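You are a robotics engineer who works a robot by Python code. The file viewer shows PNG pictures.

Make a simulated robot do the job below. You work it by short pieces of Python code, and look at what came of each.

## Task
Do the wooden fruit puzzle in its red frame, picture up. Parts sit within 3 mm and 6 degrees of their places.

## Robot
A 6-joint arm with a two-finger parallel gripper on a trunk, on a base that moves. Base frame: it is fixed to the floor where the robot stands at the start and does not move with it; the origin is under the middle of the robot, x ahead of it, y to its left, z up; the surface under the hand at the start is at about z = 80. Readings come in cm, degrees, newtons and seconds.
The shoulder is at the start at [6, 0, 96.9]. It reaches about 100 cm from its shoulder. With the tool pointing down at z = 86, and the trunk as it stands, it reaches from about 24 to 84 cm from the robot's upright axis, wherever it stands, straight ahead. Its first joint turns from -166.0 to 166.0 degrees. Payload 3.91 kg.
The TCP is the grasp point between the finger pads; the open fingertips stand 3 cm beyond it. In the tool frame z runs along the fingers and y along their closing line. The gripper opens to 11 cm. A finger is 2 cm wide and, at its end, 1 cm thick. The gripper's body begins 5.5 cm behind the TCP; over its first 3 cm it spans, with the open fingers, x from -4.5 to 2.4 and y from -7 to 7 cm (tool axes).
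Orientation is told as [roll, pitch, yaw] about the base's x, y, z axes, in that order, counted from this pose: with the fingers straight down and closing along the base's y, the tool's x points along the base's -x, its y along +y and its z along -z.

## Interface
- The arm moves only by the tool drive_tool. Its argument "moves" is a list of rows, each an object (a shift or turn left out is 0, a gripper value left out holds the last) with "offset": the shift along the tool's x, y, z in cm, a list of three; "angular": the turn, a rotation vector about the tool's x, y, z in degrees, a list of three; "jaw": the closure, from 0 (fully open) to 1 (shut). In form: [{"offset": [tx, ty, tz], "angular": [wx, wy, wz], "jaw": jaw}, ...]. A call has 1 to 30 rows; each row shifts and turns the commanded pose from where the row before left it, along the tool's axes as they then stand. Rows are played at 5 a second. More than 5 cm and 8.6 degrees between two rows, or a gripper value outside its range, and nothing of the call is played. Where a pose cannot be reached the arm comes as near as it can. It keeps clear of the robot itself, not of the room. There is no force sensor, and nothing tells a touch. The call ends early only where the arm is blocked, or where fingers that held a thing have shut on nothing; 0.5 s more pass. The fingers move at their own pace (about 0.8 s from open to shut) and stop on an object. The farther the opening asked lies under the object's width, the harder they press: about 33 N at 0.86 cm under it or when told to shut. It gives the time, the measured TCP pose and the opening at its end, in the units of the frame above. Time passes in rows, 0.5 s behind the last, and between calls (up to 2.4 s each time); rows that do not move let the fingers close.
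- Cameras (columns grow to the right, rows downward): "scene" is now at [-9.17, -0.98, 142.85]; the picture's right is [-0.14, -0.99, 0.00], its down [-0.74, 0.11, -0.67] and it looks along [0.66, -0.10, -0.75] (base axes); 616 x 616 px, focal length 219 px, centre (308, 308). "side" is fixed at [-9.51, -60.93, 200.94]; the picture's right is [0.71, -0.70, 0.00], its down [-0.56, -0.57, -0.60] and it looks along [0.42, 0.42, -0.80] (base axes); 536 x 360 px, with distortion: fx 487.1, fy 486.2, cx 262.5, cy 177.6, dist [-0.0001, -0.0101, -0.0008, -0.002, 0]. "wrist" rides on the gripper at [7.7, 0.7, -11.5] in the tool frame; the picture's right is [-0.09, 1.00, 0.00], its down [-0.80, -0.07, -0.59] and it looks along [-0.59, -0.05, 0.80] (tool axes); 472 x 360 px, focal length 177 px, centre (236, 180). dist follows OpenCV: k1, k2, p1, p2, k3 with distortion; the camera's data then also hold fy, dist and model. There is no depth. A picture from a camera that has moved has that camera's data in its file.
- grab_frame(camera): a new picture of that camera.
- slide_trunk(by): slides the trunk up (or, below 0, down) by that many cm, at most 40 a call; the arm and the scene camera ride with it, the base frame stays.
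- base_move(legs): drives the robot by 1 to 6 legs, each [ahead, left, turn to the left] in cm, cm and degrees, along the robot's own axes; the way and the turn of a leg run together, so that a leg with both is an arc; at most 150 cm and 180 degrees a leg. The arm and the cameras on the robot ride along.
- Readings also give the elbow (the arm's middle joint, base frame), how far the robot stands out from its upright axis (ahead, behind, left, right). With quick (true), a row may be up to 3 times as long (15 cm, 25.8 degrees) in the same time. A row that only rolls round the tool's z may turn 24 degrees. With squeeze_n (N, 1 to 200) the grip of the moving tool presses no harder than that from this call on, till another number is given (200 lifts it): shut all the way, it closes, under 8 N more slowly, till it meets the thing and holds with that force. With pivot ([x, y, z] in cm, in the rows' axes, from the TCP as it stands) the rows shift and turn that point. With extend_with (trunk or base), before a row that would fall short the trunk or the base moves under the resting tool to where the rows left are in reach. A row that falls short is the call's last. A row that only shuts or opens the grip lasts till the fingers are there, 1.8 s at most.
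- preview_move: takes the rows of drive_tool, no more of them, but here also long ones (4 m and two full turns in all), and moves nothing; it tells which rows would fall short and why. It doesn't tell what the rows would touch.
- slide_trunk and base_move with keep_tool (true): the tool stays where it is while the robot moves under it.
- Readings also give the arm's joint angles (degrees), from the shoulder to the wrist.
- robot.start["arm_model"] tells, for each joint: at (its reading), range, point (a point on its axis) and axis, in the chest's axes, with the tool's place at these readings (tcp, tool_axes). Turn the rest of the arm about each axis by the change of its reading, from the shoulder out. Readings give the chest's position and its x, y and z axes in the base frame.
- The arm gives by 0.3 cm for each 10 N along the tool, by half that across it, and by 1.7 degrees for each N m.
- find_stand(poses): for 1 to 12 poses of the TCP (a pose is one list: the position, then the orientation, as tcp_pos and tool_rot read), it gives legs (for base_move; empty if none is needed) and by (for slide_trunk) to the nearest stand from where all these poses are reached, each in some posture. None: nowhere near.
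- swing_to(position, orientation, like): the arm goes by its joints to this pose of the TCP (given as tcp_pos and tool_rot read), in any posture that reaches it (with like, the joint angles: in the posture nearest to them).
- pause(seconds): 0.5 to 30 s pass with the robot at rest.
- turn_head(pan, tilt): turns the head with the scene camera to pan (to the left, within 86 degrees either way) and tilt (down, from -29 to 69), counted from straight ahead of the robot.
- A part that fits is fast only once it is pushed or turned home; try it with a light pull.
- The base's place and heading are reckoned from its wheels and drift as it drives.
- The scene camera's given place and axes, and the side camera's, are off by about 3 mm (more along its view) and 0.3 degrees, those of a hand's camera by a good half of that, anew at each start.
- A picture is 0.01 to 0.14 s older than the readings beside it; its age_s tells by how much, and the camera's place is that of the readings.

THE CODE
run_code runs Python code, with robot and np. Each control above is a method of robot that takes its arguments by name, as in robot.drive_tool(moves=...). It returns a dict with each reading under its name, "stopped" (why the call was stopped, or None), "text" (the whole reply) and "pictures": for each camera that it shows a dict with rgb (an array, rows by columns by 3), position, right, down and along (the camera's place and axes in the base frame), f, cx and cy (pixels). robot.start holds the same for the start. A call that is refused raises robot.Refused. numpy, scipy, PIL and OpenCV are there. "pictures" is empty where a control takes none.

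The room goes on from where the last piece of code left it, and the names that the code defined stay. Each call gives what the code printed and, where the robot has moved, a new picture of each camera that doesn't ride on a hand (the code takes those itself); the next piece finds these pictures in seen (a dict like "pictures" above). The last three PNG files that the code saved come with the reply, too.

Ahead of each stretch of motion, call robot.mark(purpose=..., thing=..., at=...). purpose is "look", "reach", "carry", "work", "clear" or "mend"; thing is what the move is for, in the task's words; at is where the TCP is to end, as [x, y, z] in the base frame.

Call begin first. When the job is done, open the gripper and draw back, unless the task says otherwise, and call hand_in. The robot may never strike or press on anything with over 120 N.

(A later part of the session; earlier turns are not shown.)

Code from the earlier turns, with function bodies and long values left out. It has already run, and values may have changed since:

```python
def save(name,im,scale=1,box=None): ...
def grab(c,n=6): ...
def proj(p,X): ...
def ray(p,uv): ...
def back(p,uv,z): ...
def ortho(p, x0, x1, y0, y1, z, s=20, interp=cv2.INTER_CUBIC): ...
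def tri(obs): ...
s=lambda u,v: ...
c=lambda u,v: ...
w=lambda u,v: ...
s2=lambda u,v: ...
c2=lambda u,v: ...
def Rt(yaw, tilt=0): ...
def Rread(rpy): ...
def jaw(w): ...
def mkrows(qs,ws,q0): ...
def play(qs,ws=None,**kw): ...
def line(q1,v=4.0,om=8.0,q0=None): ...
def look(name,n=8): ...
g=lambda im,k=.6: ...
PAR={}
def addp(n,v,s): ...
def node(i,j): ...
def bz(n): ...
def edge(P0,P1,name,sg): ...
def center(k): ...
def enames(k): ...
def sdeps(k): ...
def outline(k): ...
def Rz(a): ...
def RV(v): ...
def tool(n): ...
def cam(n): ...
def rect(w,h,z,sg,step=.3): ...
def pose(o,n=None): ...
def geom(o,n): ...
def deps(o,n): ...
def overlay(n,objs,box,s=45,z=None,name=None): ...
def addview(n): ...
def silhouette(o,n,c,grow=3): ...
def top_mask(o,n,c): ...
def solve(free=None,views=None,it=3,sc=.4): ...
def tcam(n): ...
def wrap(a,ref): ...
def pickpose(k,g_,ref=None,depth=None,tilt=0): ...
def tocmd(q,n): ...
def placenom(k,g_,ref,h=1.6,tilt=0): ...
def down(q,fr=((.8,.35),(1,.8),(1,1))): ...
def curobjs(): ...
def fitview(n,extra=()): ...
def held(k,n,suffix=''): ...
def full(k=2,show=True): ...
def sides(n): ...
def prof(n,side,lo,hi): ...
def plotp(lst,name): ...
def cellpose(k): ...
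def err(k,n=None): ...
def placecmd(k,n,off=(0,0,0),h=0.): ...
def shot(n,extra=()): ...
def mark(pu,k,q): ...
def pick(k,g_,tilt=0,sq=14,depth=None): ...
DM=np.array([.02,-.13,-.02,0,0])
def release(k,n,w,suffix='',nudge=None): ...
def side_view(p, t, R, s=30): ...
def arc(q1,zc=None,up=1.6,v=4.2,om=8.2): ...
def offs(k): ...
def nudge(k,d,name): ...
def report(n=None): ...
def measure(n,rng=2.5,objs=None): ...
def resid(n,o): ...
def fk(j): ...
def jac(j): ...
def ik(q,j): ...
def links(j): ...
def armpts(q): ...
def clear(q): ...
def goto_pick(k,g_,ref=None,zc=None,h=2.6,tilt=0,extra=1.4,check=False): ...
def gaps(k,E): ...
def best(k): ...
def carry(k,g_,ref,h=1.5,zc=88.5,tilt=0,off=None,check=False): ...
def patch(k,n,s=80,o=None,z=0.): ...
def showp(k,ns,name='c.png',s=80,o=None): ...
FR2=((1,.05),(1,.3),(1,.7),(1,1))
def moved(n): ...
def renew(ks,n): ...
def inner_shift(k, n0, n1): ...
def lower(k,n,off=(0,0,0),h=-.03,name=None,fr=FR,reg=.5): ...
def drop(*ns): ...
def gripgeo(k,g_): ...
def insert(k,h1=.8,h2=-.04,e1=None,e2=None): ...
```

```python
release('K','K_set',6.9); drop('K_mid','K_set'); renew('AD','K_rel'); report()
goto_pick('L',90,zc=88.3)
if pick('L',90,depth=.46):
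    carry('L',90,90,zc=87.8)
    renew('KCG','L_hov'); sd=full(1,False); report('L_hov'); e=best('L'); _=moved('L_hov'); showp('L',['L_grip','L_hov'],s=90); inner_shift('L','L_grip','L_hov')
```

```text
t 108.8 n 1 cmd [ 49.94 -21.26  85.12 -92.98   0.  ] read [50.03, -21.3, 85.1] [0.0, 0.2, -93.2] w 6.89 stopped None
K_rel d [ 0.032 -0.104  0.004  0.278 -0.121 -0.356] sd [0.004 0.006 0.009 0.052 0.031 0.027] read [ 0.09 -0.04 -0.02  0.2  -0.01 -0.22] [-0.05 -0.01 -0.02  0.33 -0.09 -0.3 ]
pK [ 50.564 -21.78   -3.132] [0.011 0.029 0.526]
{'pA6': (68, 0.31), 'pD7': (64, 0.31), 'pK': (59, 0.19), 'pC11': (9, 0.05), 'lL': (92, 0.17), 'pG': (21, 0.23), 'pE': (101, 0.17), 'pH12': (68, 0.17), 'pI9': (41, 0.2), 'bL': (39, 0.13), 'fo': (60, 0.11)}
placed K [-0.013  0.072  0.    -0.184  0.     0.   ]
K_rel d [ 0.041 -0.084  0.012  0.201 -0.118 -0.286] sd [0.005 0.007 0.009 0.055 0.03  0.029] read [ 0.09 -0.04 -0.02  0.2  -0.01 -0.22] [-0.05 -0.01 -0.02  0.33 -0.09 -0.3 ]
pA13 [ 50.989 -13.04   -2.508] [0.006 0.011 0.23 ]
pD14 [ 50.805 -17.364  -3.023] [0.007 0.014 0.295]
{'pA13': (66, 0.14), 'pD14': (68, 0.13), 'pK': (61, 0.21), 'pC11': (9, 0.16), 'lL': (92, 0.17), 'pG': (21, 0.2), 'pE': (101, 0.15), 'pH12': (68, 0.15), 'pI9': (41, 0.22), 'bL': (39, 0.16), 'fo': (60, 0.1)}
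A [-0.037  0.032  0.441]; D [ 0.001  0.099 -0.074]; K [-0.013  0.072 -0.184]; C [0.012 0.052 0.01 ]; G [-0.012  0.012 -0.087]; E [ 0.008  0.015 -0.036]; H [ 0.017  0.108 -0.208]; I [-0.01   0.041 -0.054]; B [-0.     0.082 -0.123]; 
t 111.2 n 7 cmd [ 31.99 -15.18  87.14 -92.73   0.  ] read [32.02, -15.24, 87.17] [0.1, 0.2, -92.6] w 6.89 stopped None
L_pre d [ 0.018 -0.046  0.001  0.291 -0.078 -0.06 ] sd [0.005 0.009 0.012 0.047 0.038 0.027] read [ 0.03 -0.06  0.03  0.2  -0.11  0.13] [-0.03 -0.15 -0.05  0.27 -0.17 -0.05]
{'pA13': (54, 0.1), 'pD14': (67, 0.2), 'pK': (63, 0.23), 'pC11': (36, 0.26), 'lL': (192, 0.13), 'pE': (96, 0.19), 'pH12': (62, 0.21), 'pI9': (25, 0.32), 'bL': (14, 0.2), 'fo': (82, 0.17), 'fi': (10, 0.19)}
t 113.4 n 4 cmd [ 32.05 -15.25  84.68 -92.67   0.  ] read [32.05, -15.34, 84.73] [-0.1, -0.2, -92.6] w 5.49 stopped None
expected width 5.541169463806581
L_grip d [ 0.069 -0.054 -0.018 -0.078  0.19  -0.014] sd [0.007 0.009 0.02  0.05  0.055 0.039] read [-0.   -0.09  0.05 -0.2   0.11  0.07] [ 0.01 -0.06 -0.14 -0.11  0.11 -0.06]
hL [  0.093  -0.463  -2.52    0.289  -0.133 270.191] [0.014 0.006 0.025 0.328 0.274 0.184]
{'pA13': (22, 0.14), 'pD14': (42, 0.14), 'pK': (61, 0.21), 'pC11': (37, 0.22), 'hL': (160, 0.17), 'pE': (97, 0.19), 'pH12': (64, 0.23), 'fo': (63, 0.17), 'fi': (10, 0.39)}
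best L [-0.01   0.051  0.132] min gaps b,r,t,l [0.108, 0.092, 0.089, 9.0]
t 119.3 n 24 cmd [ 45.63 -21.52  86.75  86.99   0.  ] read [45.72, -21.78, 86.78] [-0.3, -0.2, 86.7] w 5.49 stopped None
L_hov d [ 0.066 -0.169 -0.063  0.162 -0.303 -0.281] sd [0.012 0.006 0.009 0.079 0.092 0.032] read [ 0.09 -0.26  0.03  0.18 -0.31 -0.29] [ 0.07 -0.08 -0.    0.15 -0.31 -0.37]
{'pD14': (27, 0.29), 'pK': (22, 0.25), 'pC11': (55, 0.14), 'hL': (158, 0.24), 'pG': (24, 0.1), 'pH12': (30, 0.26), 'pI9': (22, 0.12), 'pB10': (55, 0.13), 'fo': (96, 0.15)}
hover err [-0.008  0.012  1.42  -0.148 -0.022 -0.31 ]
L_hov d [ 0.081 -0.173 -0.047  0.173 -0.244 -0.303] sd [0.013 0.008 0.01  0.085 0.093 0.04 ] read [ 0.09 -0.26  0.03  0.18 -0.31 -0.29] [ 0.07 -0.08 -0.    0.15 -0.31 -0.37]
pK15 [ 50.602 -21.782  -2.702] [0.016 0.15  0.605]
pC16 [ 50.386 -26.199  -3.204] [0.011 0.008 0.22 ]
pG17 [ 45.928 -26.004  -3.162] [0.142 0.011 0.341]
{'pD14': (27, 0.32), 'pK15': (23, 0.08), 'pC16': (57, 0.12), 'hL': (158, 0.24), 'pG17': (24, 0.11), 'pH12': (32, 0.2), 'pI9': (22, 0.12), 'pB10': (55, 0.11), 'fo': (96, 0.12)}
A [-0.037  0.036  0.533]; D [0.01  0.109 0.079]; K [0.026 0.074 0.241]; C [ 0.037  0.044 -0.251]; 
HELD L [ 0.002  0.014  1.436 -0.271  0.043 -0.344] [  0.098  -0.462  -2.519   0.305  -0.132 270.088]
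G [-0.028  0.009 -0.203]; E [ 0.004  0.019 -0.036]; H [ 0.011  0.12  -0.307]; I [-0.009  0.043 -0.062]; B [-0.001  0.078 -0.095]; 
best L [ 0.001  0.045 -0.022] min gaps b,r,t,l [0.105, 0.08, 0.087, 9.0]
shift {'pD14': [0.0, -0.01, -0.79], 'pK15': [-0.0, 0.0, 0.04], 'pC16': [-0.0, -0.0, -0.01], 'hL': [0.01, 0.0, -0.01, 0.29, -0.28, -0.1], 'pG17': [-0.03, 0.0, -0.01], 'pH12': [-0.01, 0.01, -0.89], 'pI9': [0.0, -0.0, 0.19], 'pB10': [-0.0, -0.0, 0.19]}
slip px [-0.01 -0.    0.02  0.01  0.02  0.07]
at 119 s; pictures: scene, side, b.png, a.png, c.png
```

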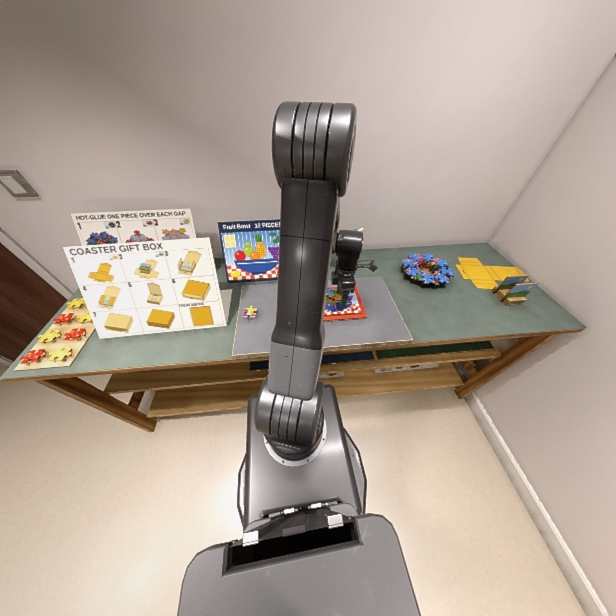

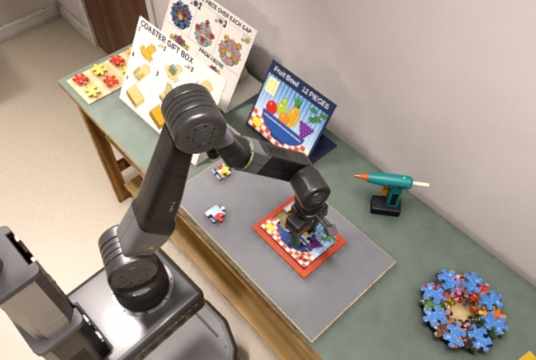

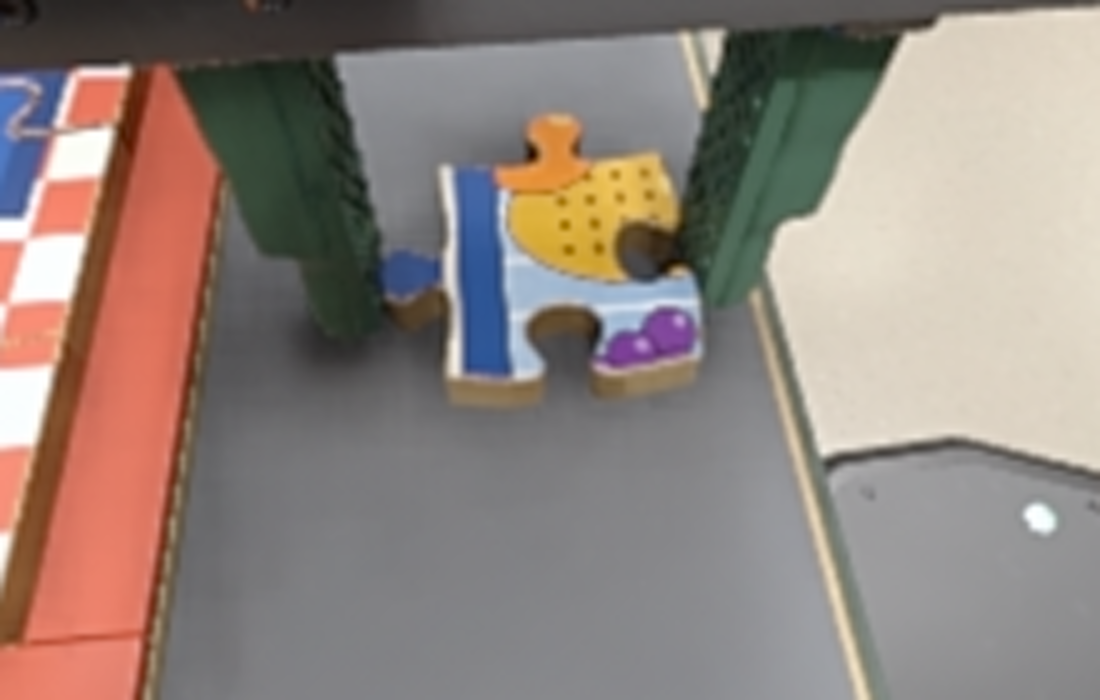

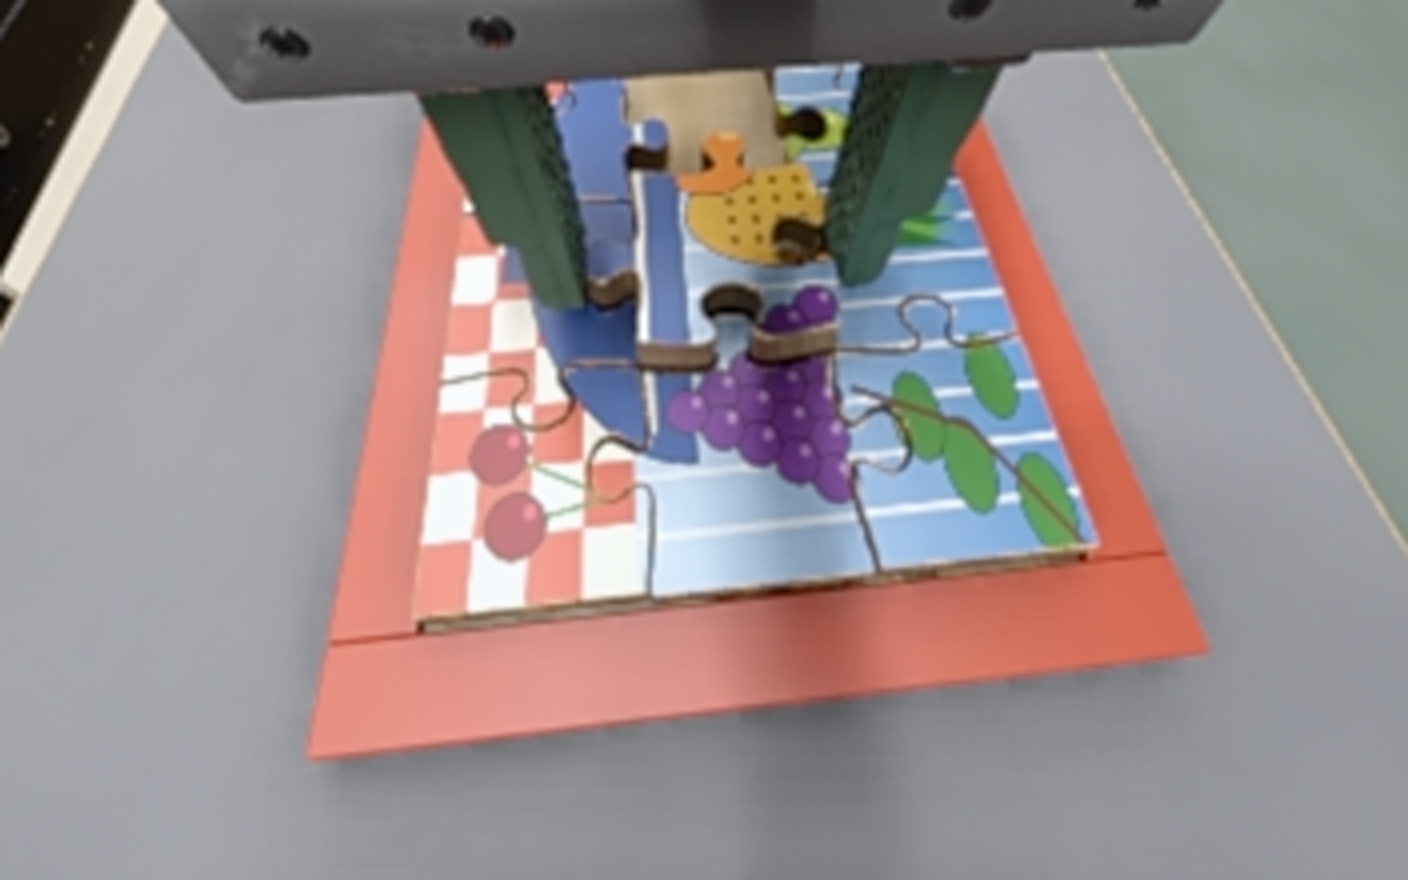

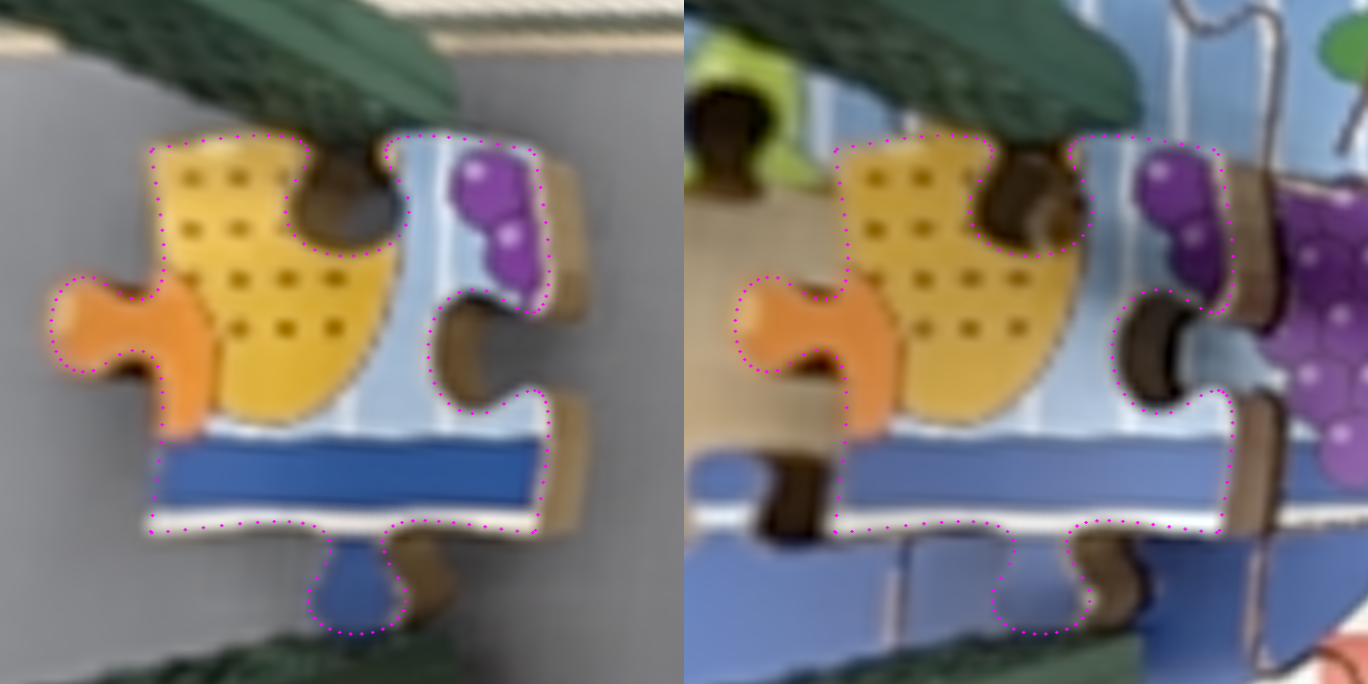

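```python
lower('L','L_hov',(.0,.04,0),h=.54,name='L_mid',fr=((1,.05),(1,.25),(1,.5),(1,.8),(1,1))); _=moved('L_mid'); inner_shift('L','L_hov','L_mid')
```

```text
t 120.6 n 5 cmd [ 45.6  -21.56  85.85  87.15   0.  ] read [45.63, -21.72, 85.86] [-0.2, -0.2, 87.3] w 5.49 stopped None
L_mid d [ 0.025 -0.1    0.006  0.236 -0.095  0.061] sd [0.011 0.005 0.008 0.079 0.087 0.03 ] read [ 0.03 -0.16  0.01  0.19 -0.21  0.15] [ 0.11 -0.23  0.04  0.16 -0.07 -0.  ]
{'pD14': (16, 0.18), 'pK15': (23, 0.15), 'pC16': (56, 0.14), 'hL': (159, 0.23), 'pG17': (23, 0.13), 'pH12': (23, 0.19), 'pI9': (20, 0.29), 'pB10': (54, 0.14), 'fo': (95, 0.15)}
set err [-0.091  0.057  0.592  0.237  0.203 -0.383]
shift {'pD14': [-0.01, -0.01, 0.08], 'pK15': [0.01, -0.0, -0.19], 'pC16': [0.0, -0.0, 0.19], 'hL': [0.01, 0.0, -0.01, 0.39, -0.1, -0.04], 'pG17': [0.0, 0.0, -0.12], 'pH12': [0.0, -0.06, 0.39], 'pI9': [-0.02, 0.0, -0.06], 'pB10': [0.0, -0.0, 0.28]}
slip px [ 0.01  0.01  0.01  0.01  0.01 -0.  ]
at 121 s; pictures: scene, side, a.png
```

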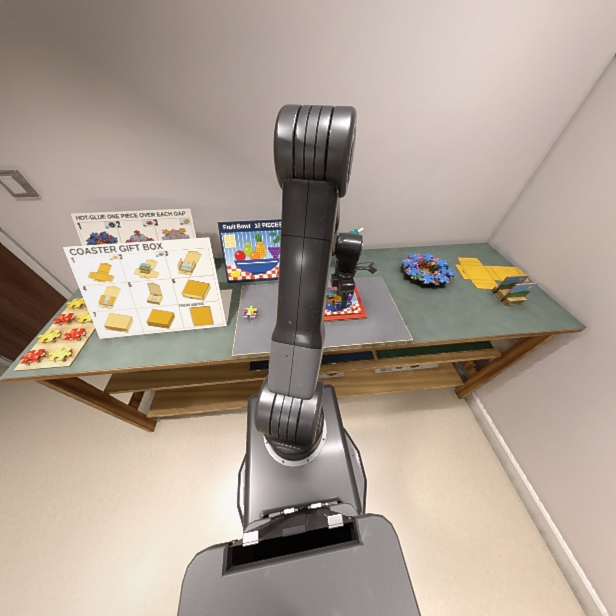

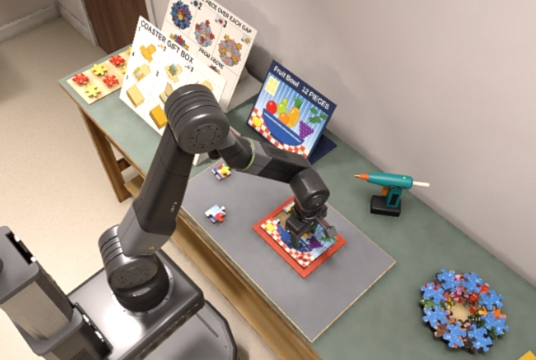

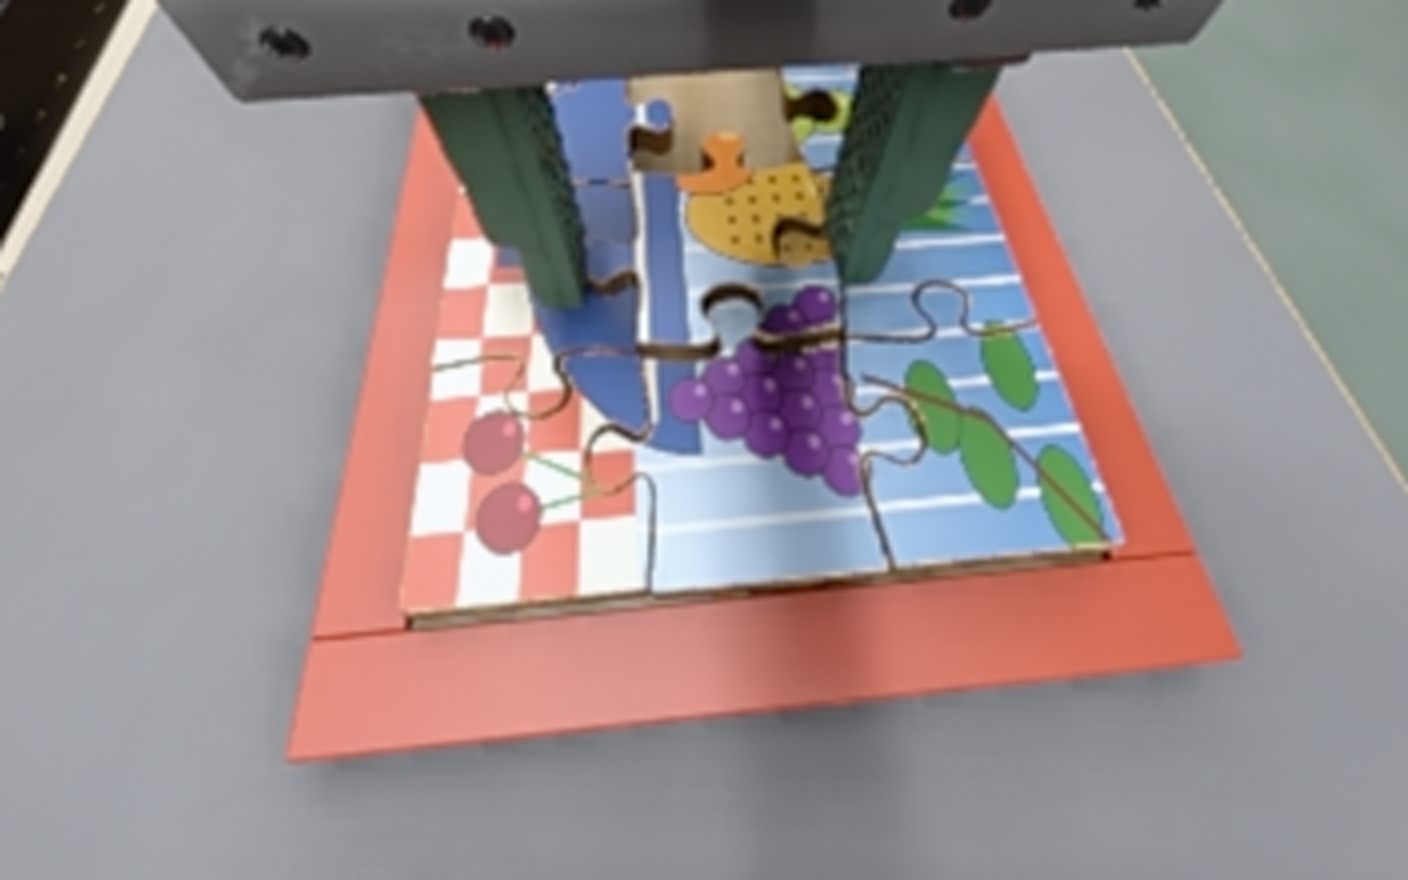

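```python
release('L','L_mid',6.75); drop('L_mid')
_=overlay('L_rel',[],(37,56,-31,-8),55,z=PAR['zp'][0],name='b.png')
```

```text
t 121.4 n 1 cmd [ 45.6  -21.56  85.85  87.15   0.  ] read [45.62, -21.67, 85.9] [-0.1, -0.3, 87.3] w 6.73 stopped None
L_rel d [ 0.018 -0.055  0.038  0.326 -0.064  0.069] sd [0.01  0.005 0.009 0.08  0.085 0.03 ] read [ 0.02 -0.11  0.05  0.29 -0.11  0.15] [ 0.11 -0.18  0.08  0.19 -0.02 -0.  ]
pL [ 46.14  -21.596  -2.118] [0.04  0.016 0.75 ]
{'pD14': (22, 0.14), 'pK15': (18, 0.08), 'pC16': (59, 0.14), 'pL': (43, 0.16), 'pG17': (23, 0.34), 'pH12': (26, 0.14), 'pI9': (14, 0.48), 'pB10': (52, 0.13), 'fo': (90, 0.12)}
placed L [-0.046  0.03   0.     0.822  0.     0.   ]
at 121 s; pictures: scene, side, a.png, b.png
```

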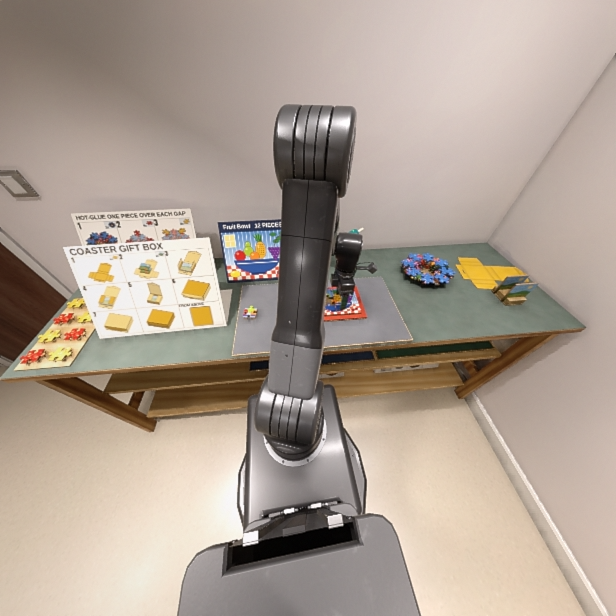

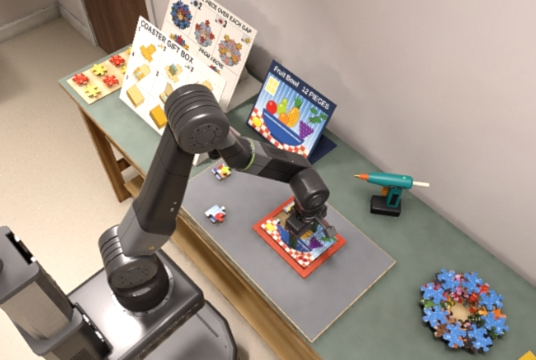

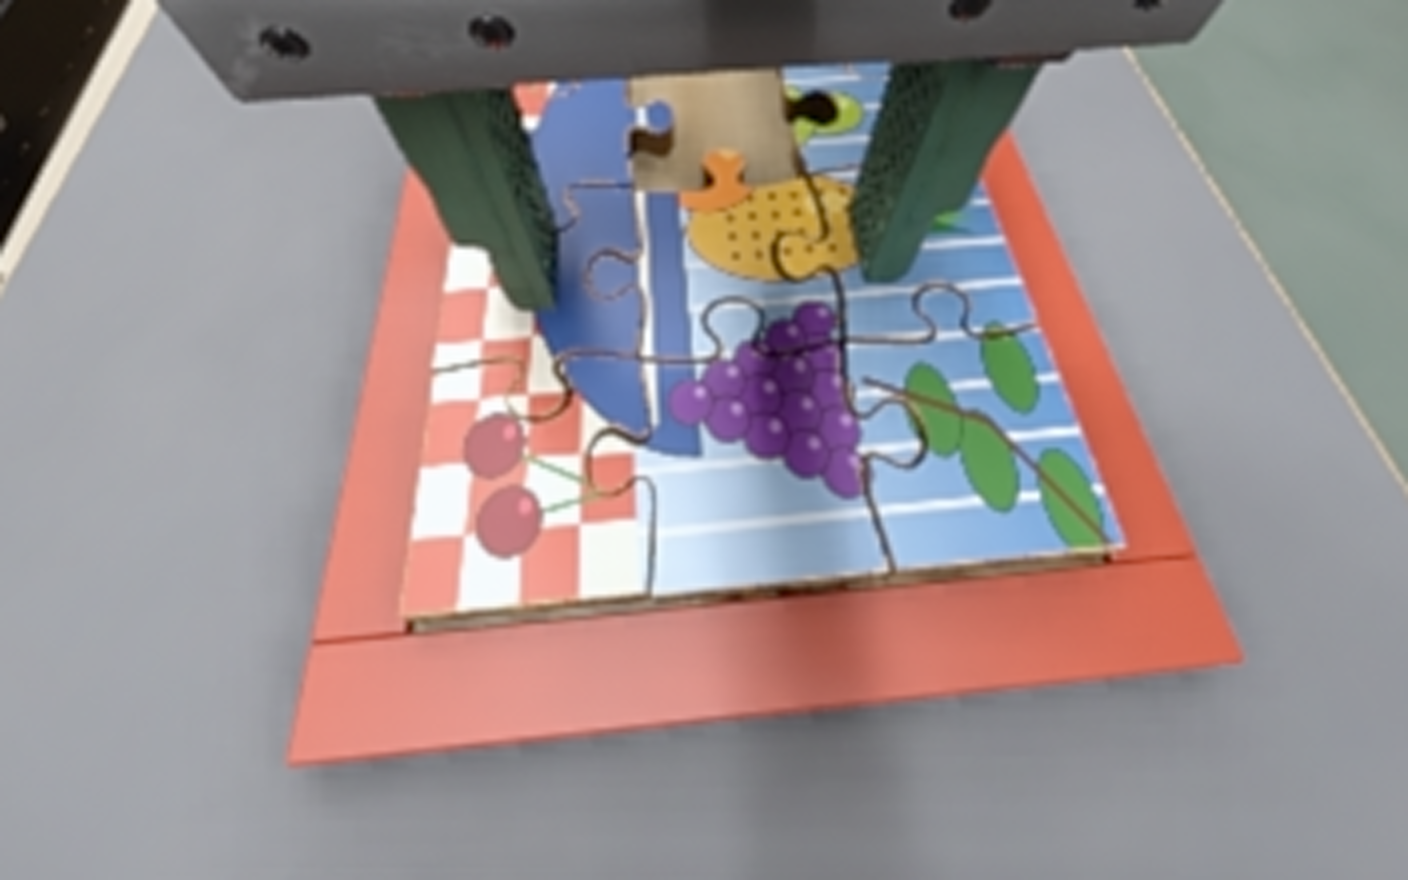

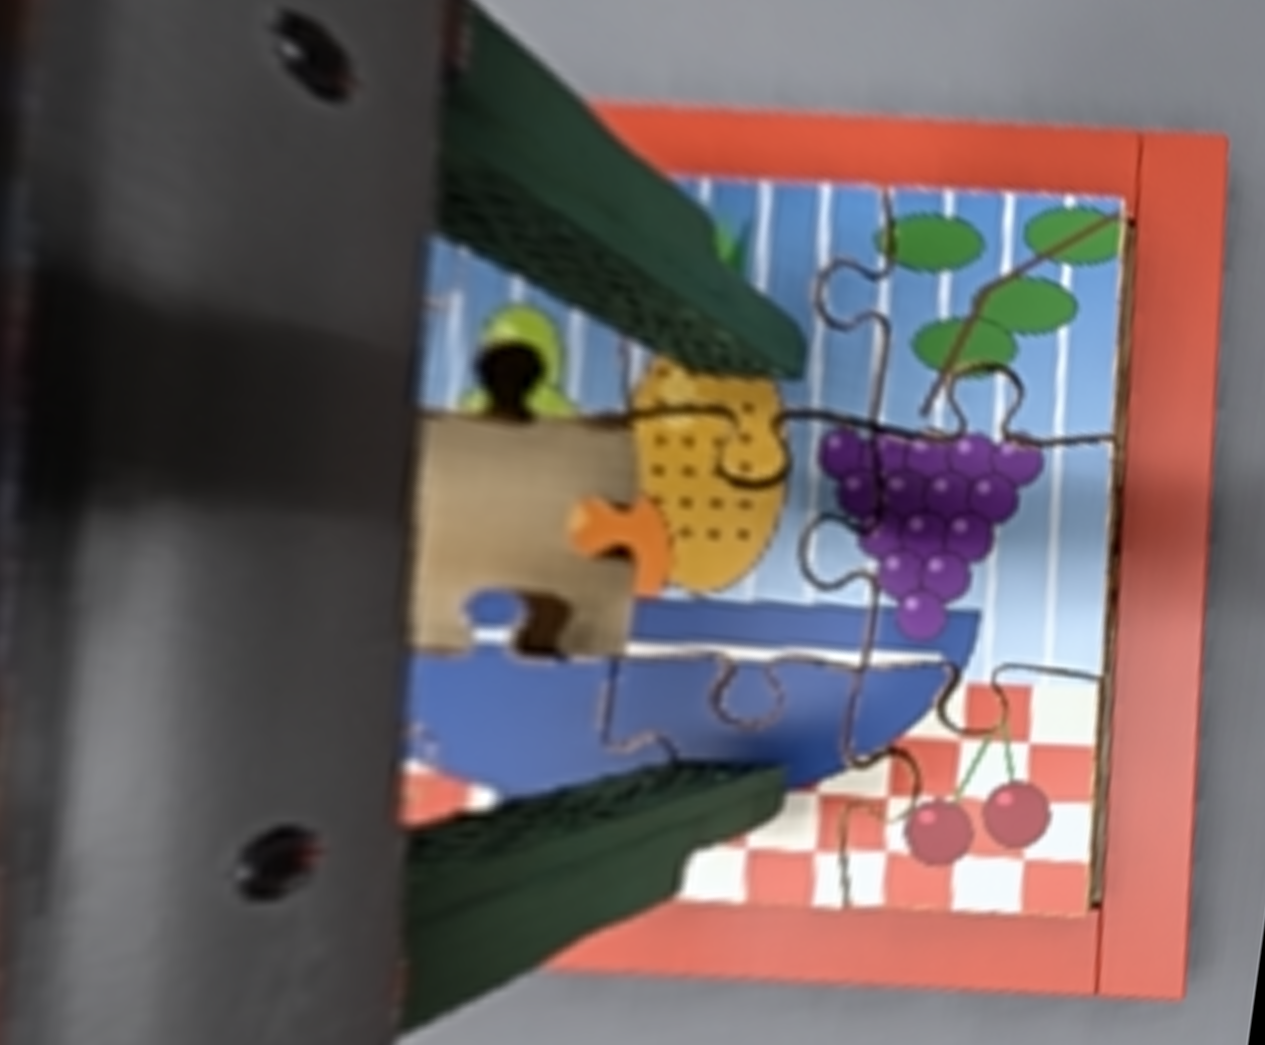

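```python
renew('GI','L_rel')
DM[:3]=[.05,-.12,.02]
goto_pick('J',0,zc=88.5,check=True)
if pick('J',0):
    carry('J',0,0,zc=88)
    renew('HIL','J_hov'); sd=full(1,False); report('J_hov'); e=best('J'); _=moved('J_hov'); showp('J',['J_grip','J_hov'],s=90); inner_shift('J','J_grip','J_hov')
```

```text
L_rel d [ 0.013 -0.05   0.039  0.3   -0.084  0.074] sd [0.01  0.006 0.008 0.077 0.081 0.029] read [ 0.02 -0.11  0.05  0.29 -0.11  0.15] [ 0.11 -0.18  0.08  0.19 -0.02 -0.  ]
pG18 [ 45.932 -25.983  -2.845] [0.15  0.01  0.282]
pI19 [ 41.752 -21.358  -3.192] [0.023 0.15  0.898]
{'pD14': (23, 0.1), 'pK15': (18, 0.06), 'pC16': (61, 0.14), 'pL': (43, 0.17), 'pG18': (24, 0.08), 'pH12': (27, 0.15), 'pI19': (15, 0.15), 'pB10': (52, 0.15), 'fo': (90, 0.12)}
[19.2 15.7 22.6]
t 125.2 n 14 cmd [34.36  1.6  87.14 -3.2   0.  ] read [34.54, 1.48, 87.2] [-0.1, -0.1, -3.3] w 6.73 stopped None
J_pre d [ 0.139 -0.146  0.016 -0.128 -0.027 -0.125] sd [0.014 0.008 0.03  0.057 0.098 0.028] read [ 0.18 -0.12  0.06 -0.11 -0.09 -0.1 ] [ 0.02 -0.17  0.02 -0.12 -0.04 -0.18]
{'lJ': (166, 0.21), 'pG18': (21, 0.02), 'pI19': (11, 0.29), 'pB10': (50, 0.17), 'bJ': (29, 0.15), 'fo': (50, 0.18)}
t 127.8 n 4 cmd [34.28  1.63 84.55 -3.07  0.  ] read [34.43, 1.51, 84.51] [-0.2, 0.0, -3.3] w 5.4 stopped None
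expected width 5.366065500621901
J_grip d [ 0.135 -0.117 -0.024 -0.22   0.049 -0.334] sd [0.036 0.055 0.033 0.069 0.098 0.079] read [ 0.15 -0.12 -0.04 -0.2   0.01 -0.23] [ 0.11 -0.06 -0.03 -0.17  0.18 -0.28]
hJ [-0.287  0.544 -2.375  0.174 -0.033 -0.682] [0.018 0.009 0.034 0.368 0.327 0.253]
{'pC16': (10, 0.03), 'hJ': (132, 0.19), 'pG18': (22, 0.07), 'pI19': (9, 0.22), 'pB10': (39, 0.16), 'fo': (28, 0.14)}
best J [-0.016  0.018  0.069] min gaps b,r,t,l [0.091, 9.0, 0.078, 0.095]
t 130.3 n 7 cmd [ 46.84 -13.27  86.61  -2.19   0.  ] read [46.99, -13.34, 86.52] [-0.1, 0.1, -2.2] w 5.4 stopped None
J_hov d [ 0.047 -0.092 -0.092  0.019  0.123  0.008] sd [0.006 0.007 0.014 0.057 0.064 0.024] read [ 0.15 -0.07 -0.09 -0.1   0.1  -0.01] [ 0.03 -0.08 -0.12 -0.03  0.2  -0.02]
{'pA13': (15, 0.13), 'pD14': (10, 0.37), 'pC16': (21, 0.11), 'hJ': (137, 0.31), 'pL': (37, 0.18), 'pG18': (26, 0.06), 'pE': (52, 0.15), 'pH12': (67, 0.22), 'pI19': (25, 0.18), 'pB10': (54, 0.16), 'fo': (104, 0.15)}
hover err [-0.027  0.048  1.389  0.077  0.084 -0.191]
J_hov d [ 0.047 -0.084 -0.108 -0.051  0.128  0.007] sd [0.006 0.01  0.018 0.075 0.065 0.025] read [ 0.15 -0.07 -0.09 -0.1   0.1  -0.01] [ 0.03 -0.08 -0.12 -0.03  0.2  -0.02]
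pH20 [ 42.036 -16.892  -2.9  ] [0.006 0.021 0.291]
pI21 [ 41.751 -21.345  -3.391] [0.008 0.031 0.386]
pL22 [ 46.078 -21.581  -3.044] [0.035 0.015 0.677]
{'pA13': (15, 0.11), 'pD14': (10, 0.29), 'pC16': (21, 0.09), 'hJ': (137, 0.3), 'pL22': (36, 0.14), 'pG18': (26, 0.04), 'pE': (52, 0.15), 'pH20': (67, 0.21), 'pI21': (25, 0.2), 'pB10': (54, 0.17), 'fo': (104, 0.16)}
A [-0.035  0.035  0.494]; D [0.012 0.108 0.035]; K [0.028 0.077 0.265]; C [ 0.038  0.042 -0.14 ]; 
HELD J [-0.025  0.065  1.385  0.233  0.087 -0.112] [-0.28   0.556 -2.366  0.158 -0.04  -0.527]
L [-0.108  0.041 -0.094]; G [-0.032  0.03   0.114]; E [ 0.002  0.02  -0.026]; H [0.008 0.122 0.044]; I [-0.046  0.084 -0.278]; B [ 0.001  0.074 -0.097]; 
best J [-0.017  0.02   0.024] min gaps b,r,t,l [0.094, 9.0, 0.08, 0.094]
shift {'pA13': [-0.0, -0.01, -0.11], 'pD14': [0.03, -0.01, -0.13], 'pC16': [-0.0, -0.01, 0.06], 'hJ': [0.0, 0.01, 0.01, -0.12, 0.13, 0.14], 'pL22': [-0.01, -0.0, -0.25], 'pG18': [-0.0, -0.0, 0.0], 'pE': [-0.0, 0.0, 0.07], 'pH20': [-0.0, -0.0, 0.01], 'pI21': [-0.0, 0.0, -0.07], 'pB10': [0.0, 0.0, -0.26]}
slip px [ 0.03  0.04 -0.    0.03  0.09  0.  ]
at 130 s; pictures: scene, side, b.png, a.png, c.png
```

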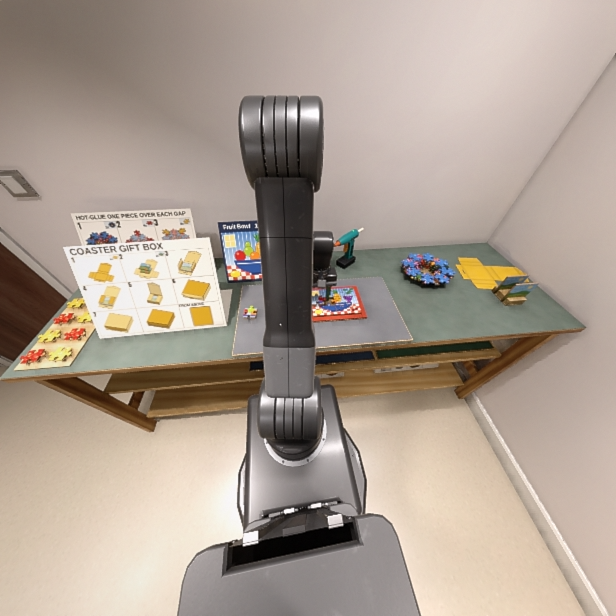

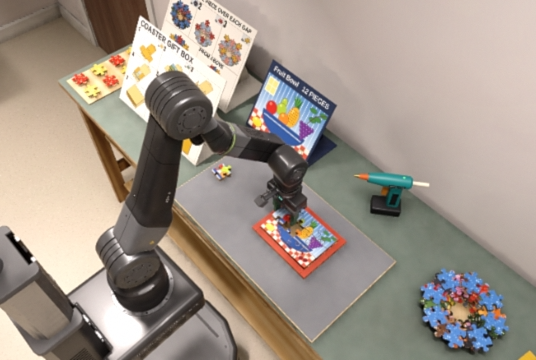

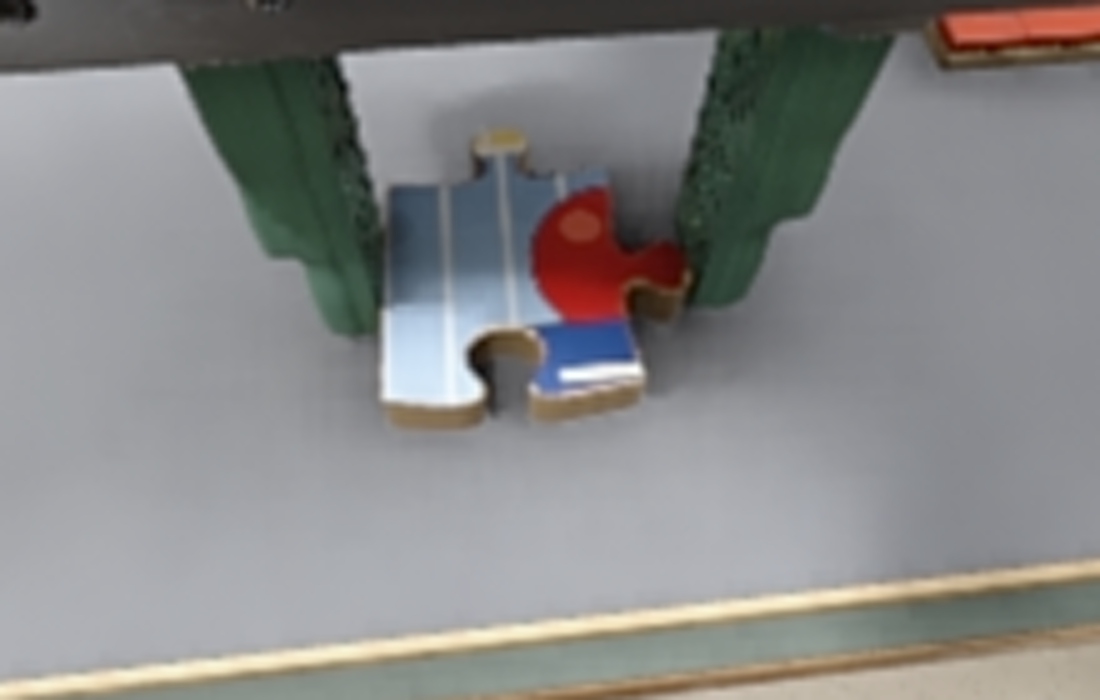

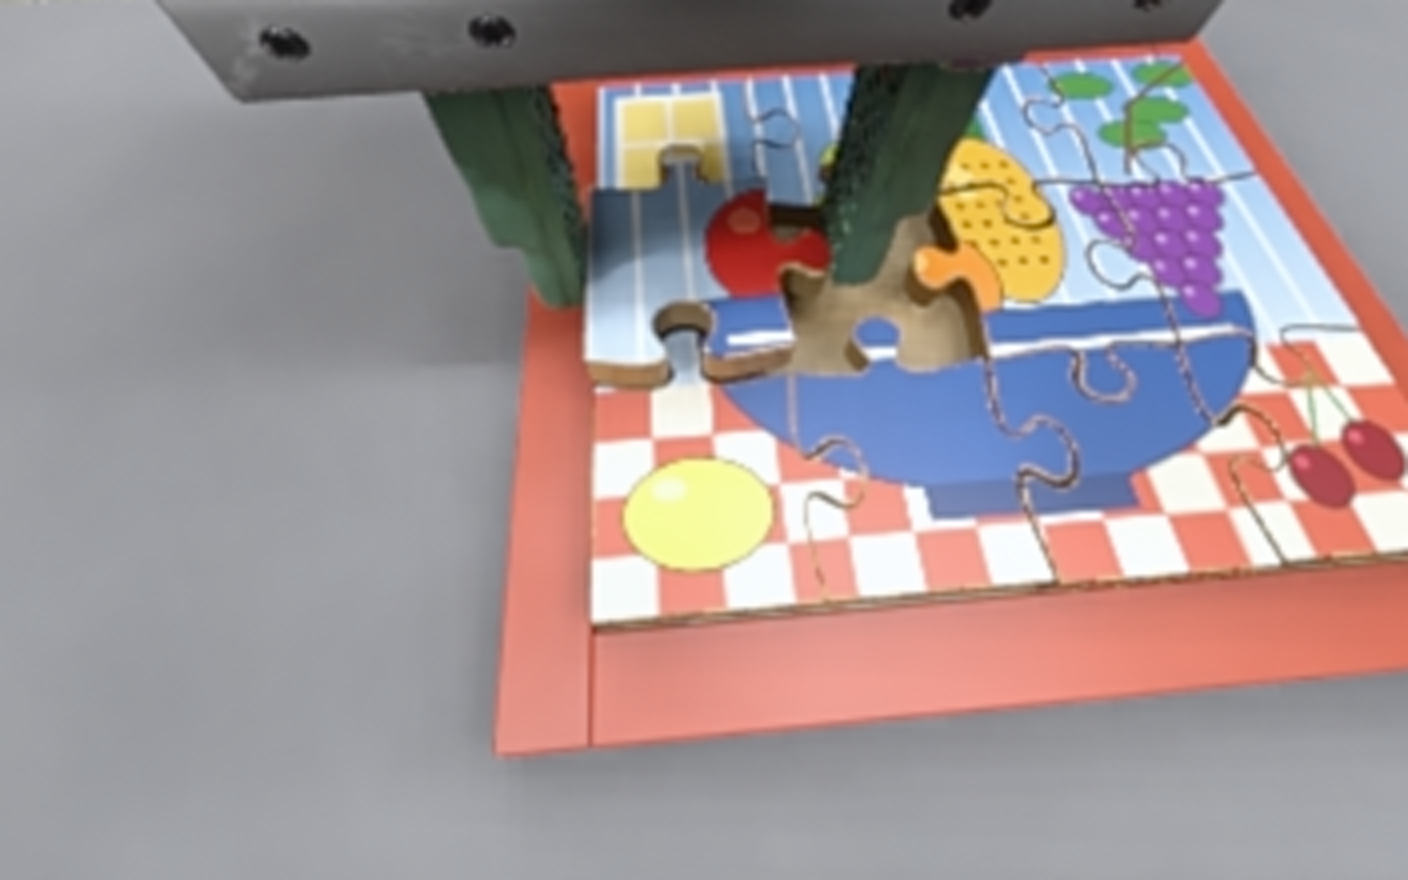

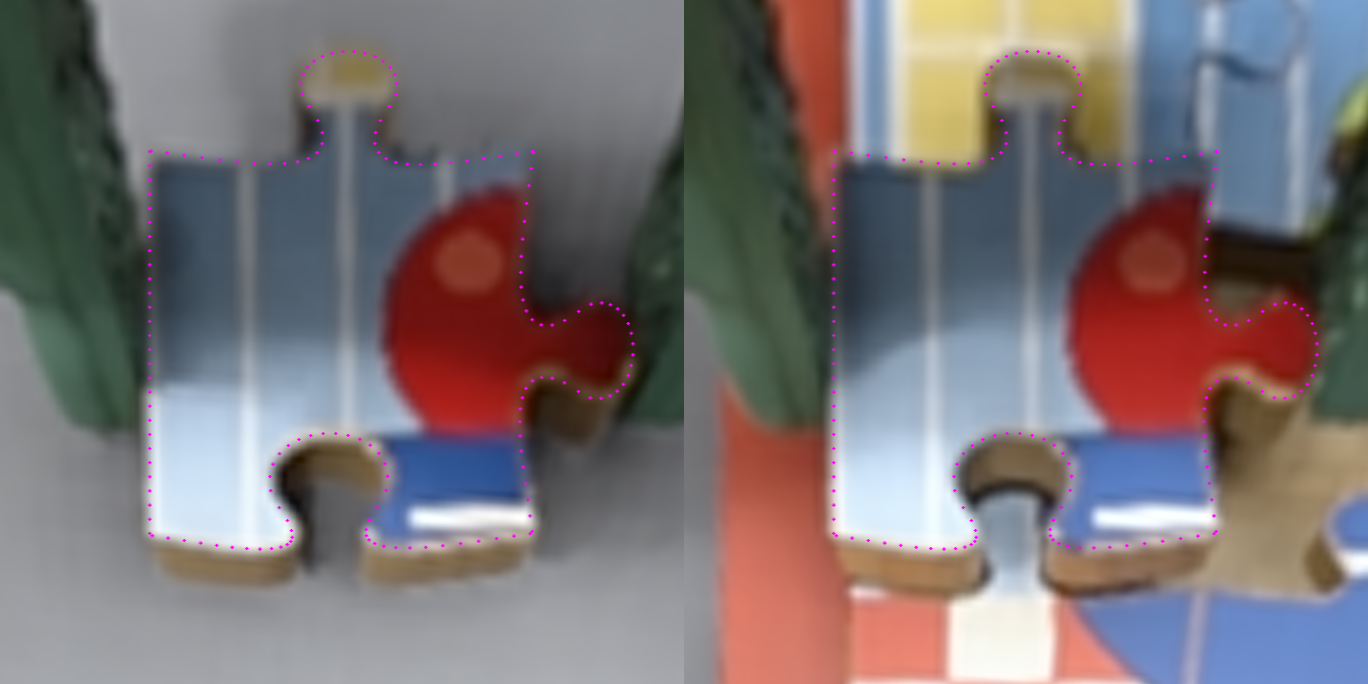

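```python
print(insert('J',h1=.8,e1=(-.015,.025,0),e2=(-.015,.025,0),h2=-.02))
```

```text
t 132.0 n 4 cmd [ 46.82 -13.32  86.02  -2.42   0.  ] read [46.91, -13.35, 86.15] [-0.1, 0.1, -2.2] w 5.4 stopped None
J_mid d [ 0.125 -0.083  0.054 -0.035  0.175  0.208] sd [0.005 0.007 0.014 0.056 0.062 0.024] read [ 0.09 -0.03  0.13 -0.1   0.1   0.22] [ 0.21 -0.18 -0.04 -0.04  0.21  0.2 ]
{'pA13': (15, 0.02), 'pD14': (10, 0.32), 'pC16': (19, 0.06), 'hJ': (132, 0.23), 'pL22': (35, 0.21), 'pG18': (26, 0.06), 'pE': (51, 0.2), 'pH20': (67, 0.25), 'pI21': (22, 0.18), 'pB10': (54, 0.14), 'fo': (102, 0.15)}
set err [ 0.035  0.021  0.96   0.2    0.129 -0.121]
shift {'pA13': [0.0, 0.0, -0.04], 'pD14': [0.05, 0.0, 0.37], 'pC16': [-0.0, -0.0, 0.44], 'hJ': [0.0, 0.01, 0.01, -0.36, 0.01, 0.14], 'pL22': [0.03, 0.0, 0.26], 'pG18': [-0.0, -0.0, 0.23], 'pE': [-0.01, -0.0, 0.08], 'pH20': [0.0, 0.0, -0.08], 'pI21': [-0.0, 0.0, -0.21], 'pB10': [-0.0, 0.0, -0.34]}
slip px [0.01 0.01 0.01 0.01 0.01 0.01]
t 132.9 n 3 cmd [ 46.77 -13.31  85.04  -2.62   0.  ] read [46.87, -13.3, 85.21] [-0.2, 0.2, -2.6] w 5.4 stopped None
J_set d [ 0.08  -0.138  0.063  0.007  0.238 -0.077] sd [0.004 0.006 0.013 0.051 0.063 0.023] read [ 0.1   0.01  0.17 -0.19  0.21  0.02] [ 0.07 -0.07  0.03 -0.05  0.21 -0.02]
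{'pA13': (11, 0.03), 'pD14': (10, 0.1), 'pC16': (12, 0.07), 'hJ': (138, 0.25), 'pL22': (30, 0.18), 'pG18': (26, 0.05), 'pE': (50, 0.2), 'pH20': (63, 0.27), 'pI21': (25, 0.16), 'pB10': (54, 0.16), 'fo': (96, 0.15)}
set err [-0.048 -0.022 -0.011 -0.285  0.191 -0.163]
shift {'pA13': [0.0, 0.0, 0.26], 'pD14': [0.01, 0.02, 0.9], 'pC16': [-0.0, -0.01, -0.03], 'hJ': [0.02, 0.01, -0.0, -0.61, 1.06, 0.05], 'pL22': [0.05, 0.0, 0.73], 'pG18': [-0.0, -0.01, 0.21], 'pE': [-0.02, 0.01, 0.16], 'pH20': [0.0, 0.01, -0.11], 'pI21': [0.0, 0.01, 0.34], 'pB10': [-0.0, -0.0, -0.36]}
slip px [0.01 0.01 0.01 0.01 0.01 0.01]
True
at 133 s; pictures: scene, side, a.png
```

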